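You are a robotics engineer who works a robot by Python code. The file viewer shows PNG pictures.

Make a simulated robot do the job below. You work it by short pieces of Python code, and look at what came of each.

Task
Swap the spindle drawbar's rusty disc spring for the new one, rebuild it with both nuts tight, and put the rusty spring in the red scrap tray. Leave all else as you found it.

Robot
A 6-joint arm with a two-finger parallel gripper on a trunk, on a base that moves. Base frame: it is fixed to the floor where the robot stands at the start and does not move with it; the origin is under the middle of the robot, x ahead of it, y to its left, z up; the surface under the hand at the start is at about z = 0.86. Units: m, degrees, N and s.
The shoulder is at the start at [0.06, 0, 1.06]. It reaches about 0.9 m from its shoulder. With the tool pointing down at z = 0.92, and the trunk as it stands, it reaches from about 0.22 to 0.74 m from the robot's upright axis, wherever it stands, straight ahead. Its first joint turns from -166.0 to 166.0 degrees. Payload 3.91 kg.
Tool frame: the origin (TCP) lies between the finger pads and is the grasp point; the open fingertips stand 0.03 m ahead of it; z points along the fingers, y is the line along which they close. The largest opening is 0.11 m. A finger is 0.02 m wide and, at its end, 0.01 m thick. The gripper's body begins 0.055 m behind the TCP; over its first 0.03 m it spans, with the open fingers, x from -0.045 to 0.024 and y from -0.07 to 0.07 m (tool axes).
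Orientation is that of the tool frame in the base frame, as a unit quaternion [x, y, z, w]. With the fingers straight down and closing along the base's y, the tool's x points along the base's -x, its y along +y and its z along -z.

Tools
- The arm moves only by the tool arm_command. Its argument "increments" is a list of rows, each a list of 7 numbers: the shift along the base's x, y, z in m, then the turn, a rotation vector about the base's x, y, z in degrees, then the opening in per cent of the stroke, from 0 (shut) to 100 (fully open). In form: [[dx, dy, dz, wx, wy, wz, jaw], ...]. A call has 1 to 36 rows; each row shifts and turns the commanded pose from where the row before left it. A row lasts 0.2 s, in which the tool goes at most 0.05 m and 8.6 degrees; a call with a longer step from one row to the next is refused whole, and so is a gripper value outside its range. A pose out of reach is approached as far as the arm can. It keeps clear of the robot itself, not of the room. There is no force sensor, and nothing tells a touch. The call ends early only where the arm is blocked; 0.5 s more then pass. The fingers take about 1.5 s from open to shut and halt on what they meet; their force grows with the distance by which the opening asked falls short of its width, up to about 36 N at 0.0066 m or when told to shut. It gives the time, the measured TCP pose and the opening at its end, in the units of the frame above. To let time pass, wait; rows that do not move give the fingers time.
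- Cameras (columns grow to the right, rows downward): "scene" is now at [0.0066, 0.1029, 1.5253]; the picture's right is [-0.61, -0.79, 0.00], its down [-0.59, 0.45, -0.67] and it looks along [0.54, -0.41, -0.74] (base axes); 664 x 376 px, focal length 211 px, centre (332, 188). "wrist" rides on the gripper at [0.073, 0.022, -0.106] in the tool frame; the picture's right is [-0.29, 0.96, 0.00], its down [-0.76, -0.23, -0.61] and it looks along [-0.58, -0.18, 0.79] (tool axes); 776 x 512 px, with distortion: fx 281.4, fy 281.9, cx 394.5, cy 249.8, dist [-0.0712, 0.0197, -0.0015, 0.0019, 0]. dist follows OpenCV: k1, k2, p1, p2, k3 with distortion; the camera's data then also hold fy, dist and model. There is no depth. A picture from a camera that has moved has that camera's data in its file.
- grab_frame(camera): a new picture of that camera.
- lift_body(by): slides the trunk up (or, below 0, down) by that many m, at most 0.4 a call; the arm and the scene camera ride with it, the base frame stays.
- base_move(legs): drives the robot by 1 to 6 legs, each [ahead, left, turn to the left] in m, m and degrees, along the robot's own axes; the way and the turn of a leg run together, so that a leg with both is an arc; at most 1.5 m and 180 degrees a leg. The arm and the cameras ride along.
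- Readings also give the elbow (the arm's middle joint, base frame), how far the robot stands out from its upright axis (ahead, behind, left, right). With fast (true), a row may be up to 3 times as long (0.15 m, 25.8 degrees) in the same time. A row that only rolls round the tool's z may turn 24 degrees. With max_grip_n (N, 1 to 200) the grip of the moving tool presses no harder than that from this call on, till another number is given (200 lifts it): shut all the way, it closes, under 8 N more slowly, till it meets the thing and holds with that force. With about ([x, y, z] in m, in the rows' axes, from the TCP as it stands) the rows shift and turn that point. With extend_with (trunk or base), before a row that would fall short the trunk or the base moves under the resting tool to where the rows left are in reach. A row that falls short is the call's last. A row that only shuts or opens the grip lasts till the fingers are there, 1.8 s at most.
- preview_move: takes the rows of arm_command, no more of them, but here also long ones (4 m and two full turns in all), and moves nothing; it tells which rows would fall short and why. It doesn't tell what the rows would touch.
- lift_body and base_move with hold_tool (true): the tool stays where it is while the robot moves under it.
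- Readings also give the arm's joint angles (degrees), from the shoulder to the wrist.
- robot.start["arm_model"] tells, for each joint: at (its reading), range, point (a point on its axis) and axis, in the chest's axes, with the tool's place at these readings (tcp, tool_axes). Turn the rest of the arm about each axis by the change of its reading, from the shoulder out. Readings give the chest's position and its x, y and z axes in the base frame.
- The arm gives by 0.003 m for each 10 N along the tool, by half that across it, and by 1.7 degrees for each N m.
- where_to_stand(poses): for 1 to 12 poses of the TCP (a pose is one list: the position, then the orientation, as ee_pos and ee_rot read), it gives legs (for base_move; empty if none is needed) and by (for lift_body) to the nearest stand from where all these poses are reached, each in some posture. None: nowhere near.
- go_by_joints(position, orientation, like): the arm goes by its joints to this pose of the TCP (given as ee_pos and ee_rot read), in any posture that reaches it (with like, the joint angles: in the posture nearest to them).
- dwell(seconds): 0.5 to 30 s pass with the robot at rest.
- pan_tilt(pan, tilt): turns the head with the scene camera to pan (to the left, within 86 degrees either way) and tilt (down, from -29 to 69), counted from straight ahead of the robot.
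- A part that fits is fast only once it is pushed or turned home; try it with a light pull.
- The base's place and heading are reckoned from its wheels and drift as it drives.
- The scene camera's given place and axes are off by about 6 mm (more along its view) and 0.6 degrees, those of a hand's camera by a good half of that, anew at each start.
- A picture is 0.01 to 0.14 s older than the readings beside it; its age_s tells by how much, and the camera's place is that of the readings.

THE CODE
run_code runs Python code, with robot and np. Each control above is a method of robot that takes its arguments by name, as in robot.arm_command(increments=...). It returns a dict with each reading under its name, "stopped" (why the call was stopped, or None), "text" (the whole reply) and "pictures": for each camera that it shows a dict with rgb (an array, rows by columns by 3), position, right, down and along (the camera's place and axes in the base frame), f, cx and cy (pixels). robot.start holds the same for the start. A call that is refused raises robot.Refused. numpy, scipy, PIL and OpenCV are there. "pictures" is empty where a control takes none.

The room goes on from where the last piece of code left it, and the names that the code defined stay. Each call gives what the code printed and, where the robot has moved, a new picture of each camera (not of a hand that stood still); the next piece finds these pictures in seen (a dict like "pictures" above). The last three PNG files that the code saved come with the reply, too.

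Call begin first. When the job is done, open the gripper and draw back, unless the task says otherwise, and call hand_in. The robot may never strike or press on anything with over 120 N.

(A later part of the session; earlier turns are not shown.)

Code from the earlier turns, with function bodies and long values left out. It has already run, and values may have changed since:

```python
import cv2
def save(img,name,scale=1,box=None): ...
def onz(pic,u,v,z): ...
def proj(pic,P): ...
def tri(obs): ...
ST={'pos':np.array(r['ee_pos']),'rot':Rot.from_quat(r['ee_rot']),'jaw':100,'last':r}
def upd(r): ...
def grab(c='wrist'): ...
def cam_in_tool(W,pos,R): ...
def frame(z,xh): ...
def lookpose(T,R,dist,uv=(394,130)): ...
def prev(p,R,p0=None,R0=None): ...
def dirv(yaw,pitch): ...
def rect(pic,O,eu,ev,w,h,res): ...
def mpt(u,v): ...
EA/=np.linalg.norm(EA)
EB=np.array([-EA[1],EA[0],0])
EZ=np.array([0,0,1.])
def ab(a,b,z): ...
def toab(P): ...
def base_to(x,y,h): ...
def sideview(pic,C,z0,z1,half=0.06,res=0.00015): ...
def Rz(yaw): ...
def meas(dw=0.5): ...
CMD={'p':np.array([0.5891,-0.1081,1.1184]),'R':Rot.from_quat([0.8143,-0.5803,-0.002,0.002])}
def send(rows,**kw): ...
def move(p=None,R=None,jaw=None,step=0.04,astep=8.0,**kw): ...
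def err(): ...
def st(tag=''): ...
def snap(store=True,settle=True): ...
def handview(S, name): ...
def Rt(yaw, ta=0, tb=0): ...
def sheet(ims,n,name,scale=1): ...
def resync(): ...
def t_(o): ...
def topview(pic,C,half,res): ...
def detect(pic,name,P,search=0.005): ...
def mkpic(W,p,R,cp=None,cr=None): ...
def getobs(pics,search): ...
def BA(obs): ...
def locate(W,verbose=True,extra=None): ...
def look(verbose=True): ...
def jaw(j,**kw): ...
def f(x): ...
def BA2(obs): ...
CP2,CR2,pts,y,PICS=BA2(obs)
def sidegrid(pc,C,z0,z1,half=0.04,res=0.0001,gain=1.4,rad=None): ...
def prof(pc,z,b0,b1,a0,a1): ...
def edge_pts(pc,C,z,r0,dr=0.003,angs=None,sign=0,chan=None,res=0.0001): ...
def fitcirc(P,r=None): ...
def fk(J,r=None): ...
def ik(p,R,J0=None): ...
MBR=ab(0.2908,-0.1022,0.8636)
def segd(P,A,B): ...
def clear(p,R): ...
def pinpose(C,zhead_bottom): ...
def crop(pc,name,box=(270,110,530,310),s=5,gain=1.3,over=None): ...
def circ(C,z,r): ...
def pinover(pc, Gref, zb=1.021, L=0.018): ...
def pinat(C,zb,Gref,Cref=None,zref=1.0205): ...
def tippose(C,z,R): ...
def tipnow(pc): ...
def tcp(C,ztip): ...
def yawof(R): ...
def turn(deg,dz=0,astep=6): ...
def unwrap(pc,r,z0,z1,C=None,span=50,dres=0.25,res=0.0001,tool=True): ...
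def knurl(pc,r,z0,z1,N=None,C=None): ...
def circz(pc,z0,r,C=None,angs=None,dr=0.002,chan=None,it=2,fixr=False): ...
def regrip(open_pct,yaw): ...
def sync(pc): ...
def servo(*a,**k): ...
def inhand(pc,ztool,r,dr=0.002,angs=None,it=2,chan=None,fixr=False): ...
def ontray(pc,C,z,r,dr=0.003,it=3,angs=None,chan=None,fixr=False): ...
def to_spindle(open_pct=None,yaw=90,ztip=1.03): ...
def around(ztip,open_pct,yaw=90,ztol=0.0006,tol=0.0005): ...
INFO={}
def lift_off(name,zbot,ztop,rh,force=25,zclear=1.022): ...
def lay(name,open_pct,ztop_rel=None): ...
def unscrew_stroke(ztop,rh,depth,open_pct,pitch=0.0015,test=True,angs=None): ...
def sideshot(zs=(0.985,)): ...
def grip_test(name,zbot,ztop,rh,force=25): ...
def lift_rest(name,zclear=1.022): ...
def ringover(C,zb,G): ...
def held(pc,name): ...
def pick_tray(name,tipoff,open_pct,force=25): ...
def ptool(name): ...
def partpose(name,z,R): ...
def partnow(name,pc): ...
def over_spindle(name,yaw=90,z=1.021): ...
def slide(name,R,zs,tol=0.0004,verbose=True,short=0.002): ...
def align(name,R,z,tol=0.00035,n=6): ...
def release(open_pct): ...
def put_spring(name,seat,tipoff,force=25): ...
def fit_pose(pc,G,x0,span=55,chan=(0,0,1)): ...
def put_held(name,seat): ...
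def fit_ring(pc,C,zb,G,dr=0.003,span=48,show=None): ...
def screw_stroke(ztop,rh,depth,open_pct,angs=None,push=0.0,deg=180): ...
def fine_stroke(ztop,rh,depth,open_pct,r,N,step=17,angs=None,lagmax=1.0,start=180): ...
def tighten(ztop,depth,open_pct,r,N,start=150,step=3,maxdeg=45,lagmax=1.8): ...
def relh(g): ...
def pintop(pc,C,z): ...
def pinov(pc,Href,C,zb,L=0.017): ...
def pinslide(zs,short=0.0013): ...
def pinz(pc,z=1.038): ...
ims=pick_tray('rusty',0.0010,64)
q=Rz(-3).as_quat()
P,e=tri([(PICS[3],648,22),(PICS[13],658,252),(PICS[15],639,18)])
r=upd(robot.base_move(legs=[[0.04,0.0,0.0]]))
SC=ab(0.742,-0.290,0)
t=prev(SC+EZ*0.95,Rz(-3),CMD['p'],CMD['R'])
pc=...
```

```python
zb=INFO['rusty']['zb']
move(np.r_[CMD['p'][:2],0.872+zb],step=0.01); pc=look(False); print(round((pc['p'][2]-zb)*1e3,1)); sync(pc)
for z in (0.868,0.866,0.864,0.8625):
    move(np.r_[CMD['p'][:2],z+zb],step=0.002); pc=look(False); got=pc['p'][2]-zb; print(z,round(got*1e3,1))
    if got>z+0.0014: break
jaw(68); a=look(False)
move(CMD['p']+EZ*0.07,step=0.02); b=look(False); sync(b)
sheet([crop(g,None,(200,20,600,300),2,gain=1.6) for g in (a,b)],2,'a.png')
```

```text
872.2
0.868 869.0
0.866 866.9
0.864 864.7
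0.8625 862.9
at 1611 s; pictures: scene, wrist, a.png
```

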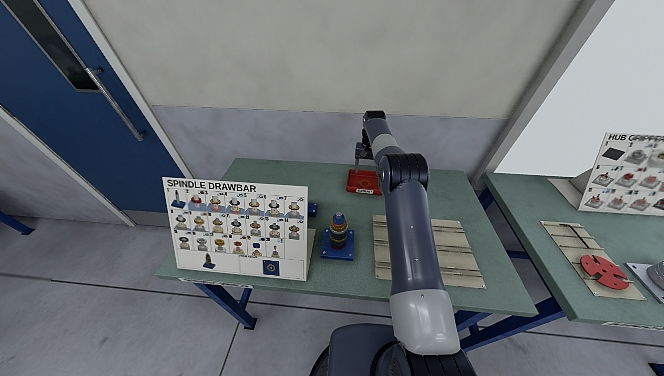

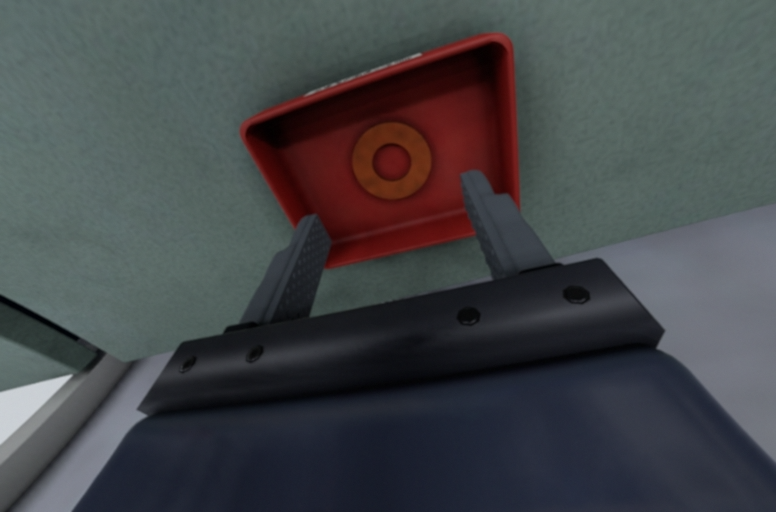

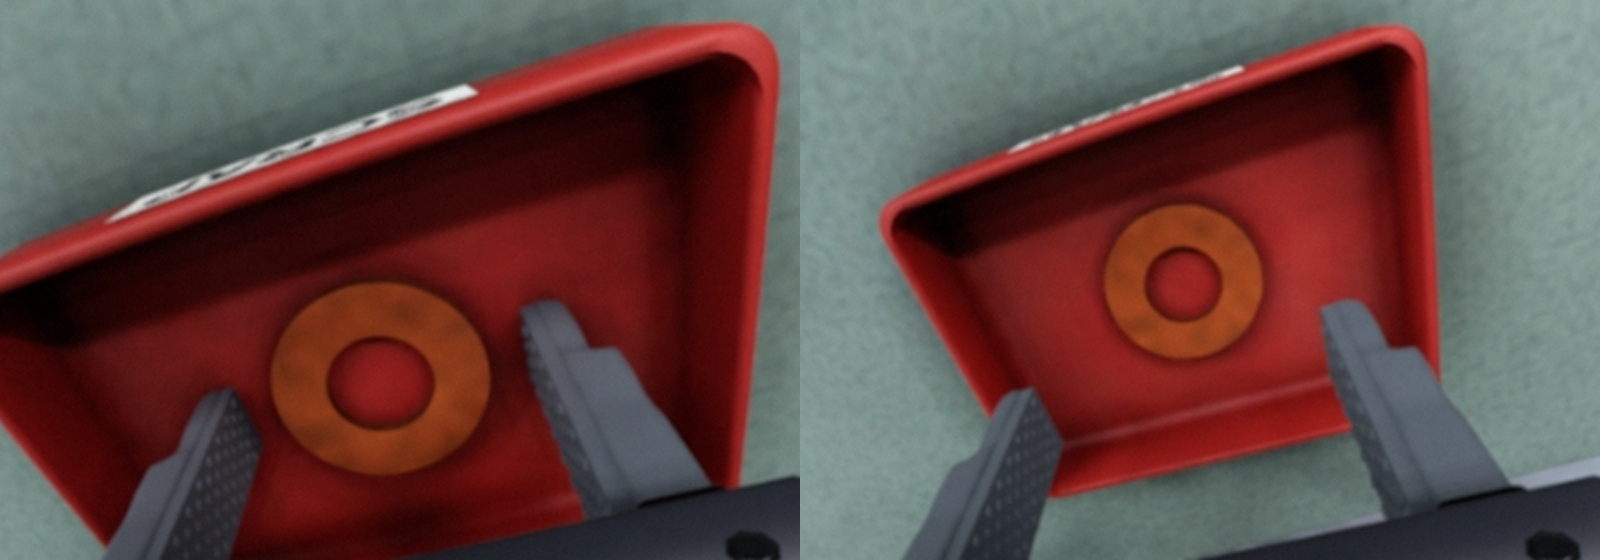

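```python
move(ab(0.62,-0.36,1.06),Rz(0),jaw=100); move(ab(0.47,-0.38,1.20),Rz(0))
r=upd(robot.base_move(legs=[[-0.08,0.0,0.0]])); print(r['robot x, y, heading'],r['stopped'])
upd(robot.dwell(seconds=3)); fin=look()
print('sheet corner now/then',proj(fin,MBR))
S=grab('scene'); save(S['rgb'],'a.png',4,(140,130,480,300)); crop(fin,'b.png',(120,0,700,300),2.5,gain=1.2);
```

```text
[0.0694, -0.3691, 19.6] None
loc [ 0.3894 -0.3812  1.1992] -cmd [-80.6  -1.2  -0.8] [ 0.01 -0.05  0.2 ] ['pFR', 'pFL', 'pBR', 'hole', 'tFL', 'tFR', 'h3', 'h4'] w 0.1101
sheet corner now/then [[617.6735 -74.0026]]
at 1619 s; pictures: scene, wrist, a.png, b.png
```

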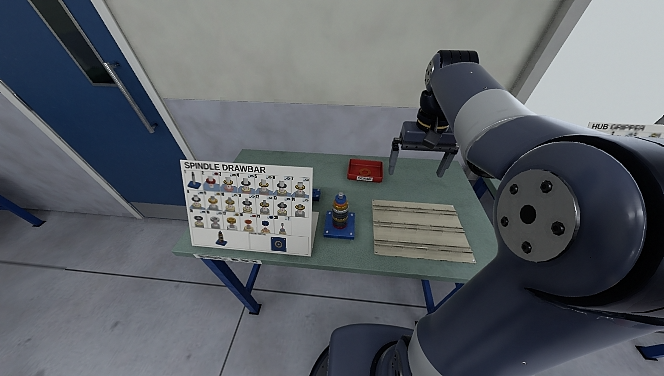

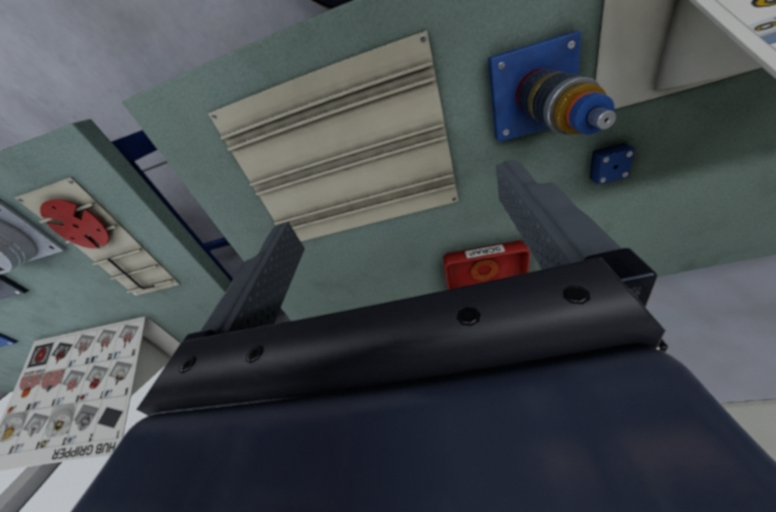

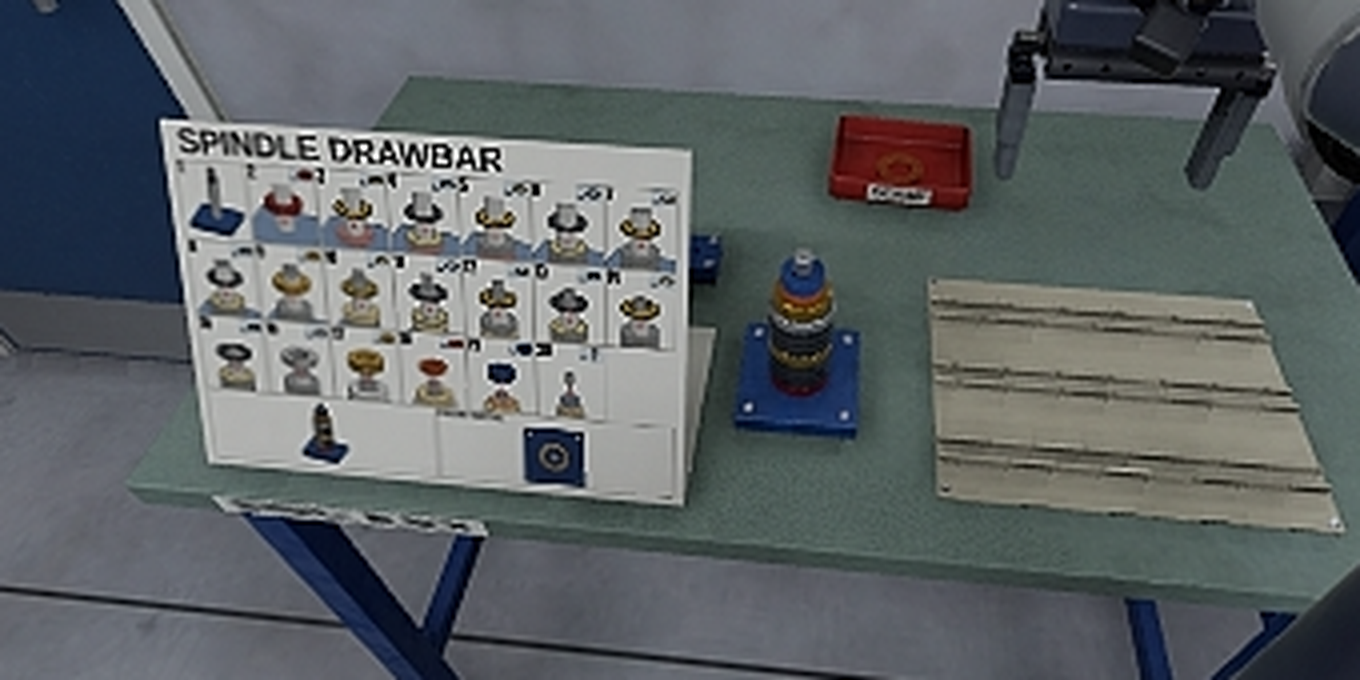

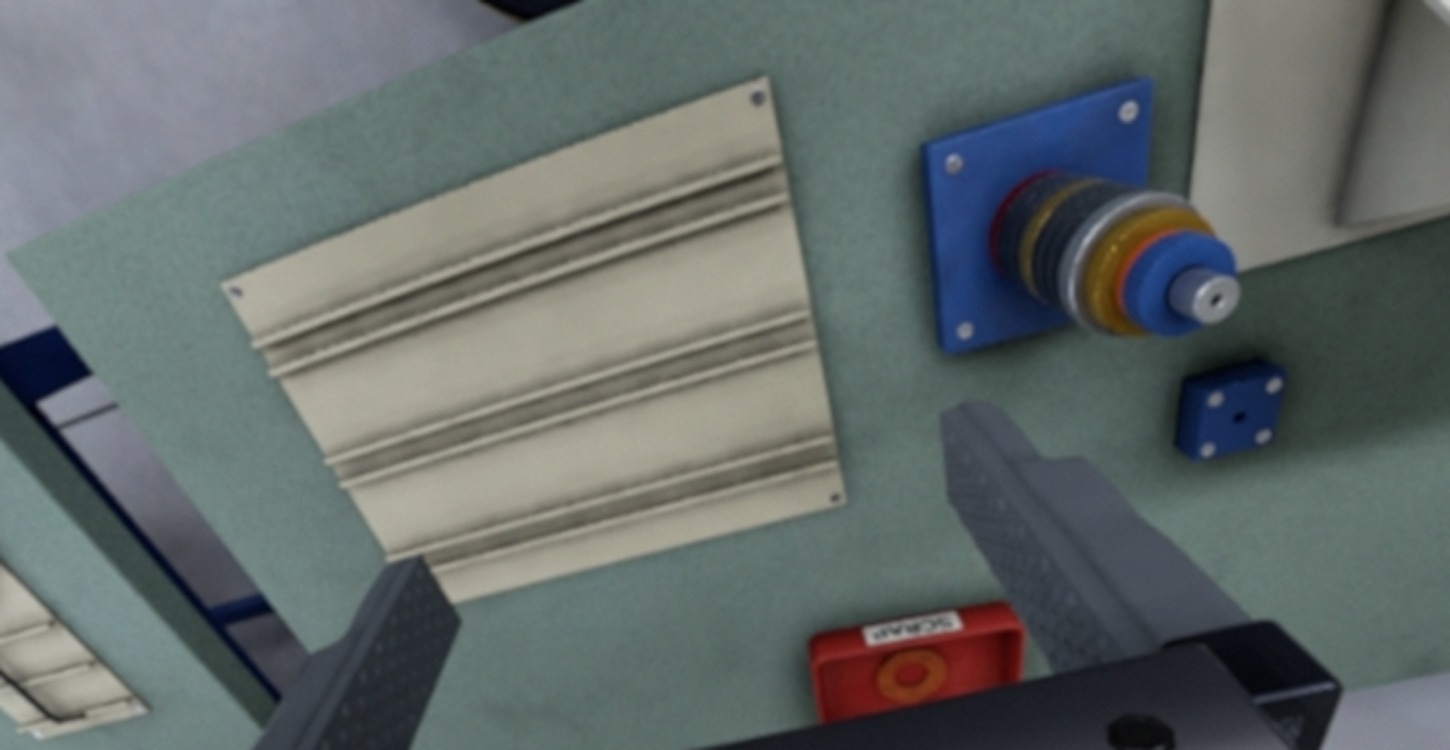

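Request:
hand_in()

```text
Handed in.
```

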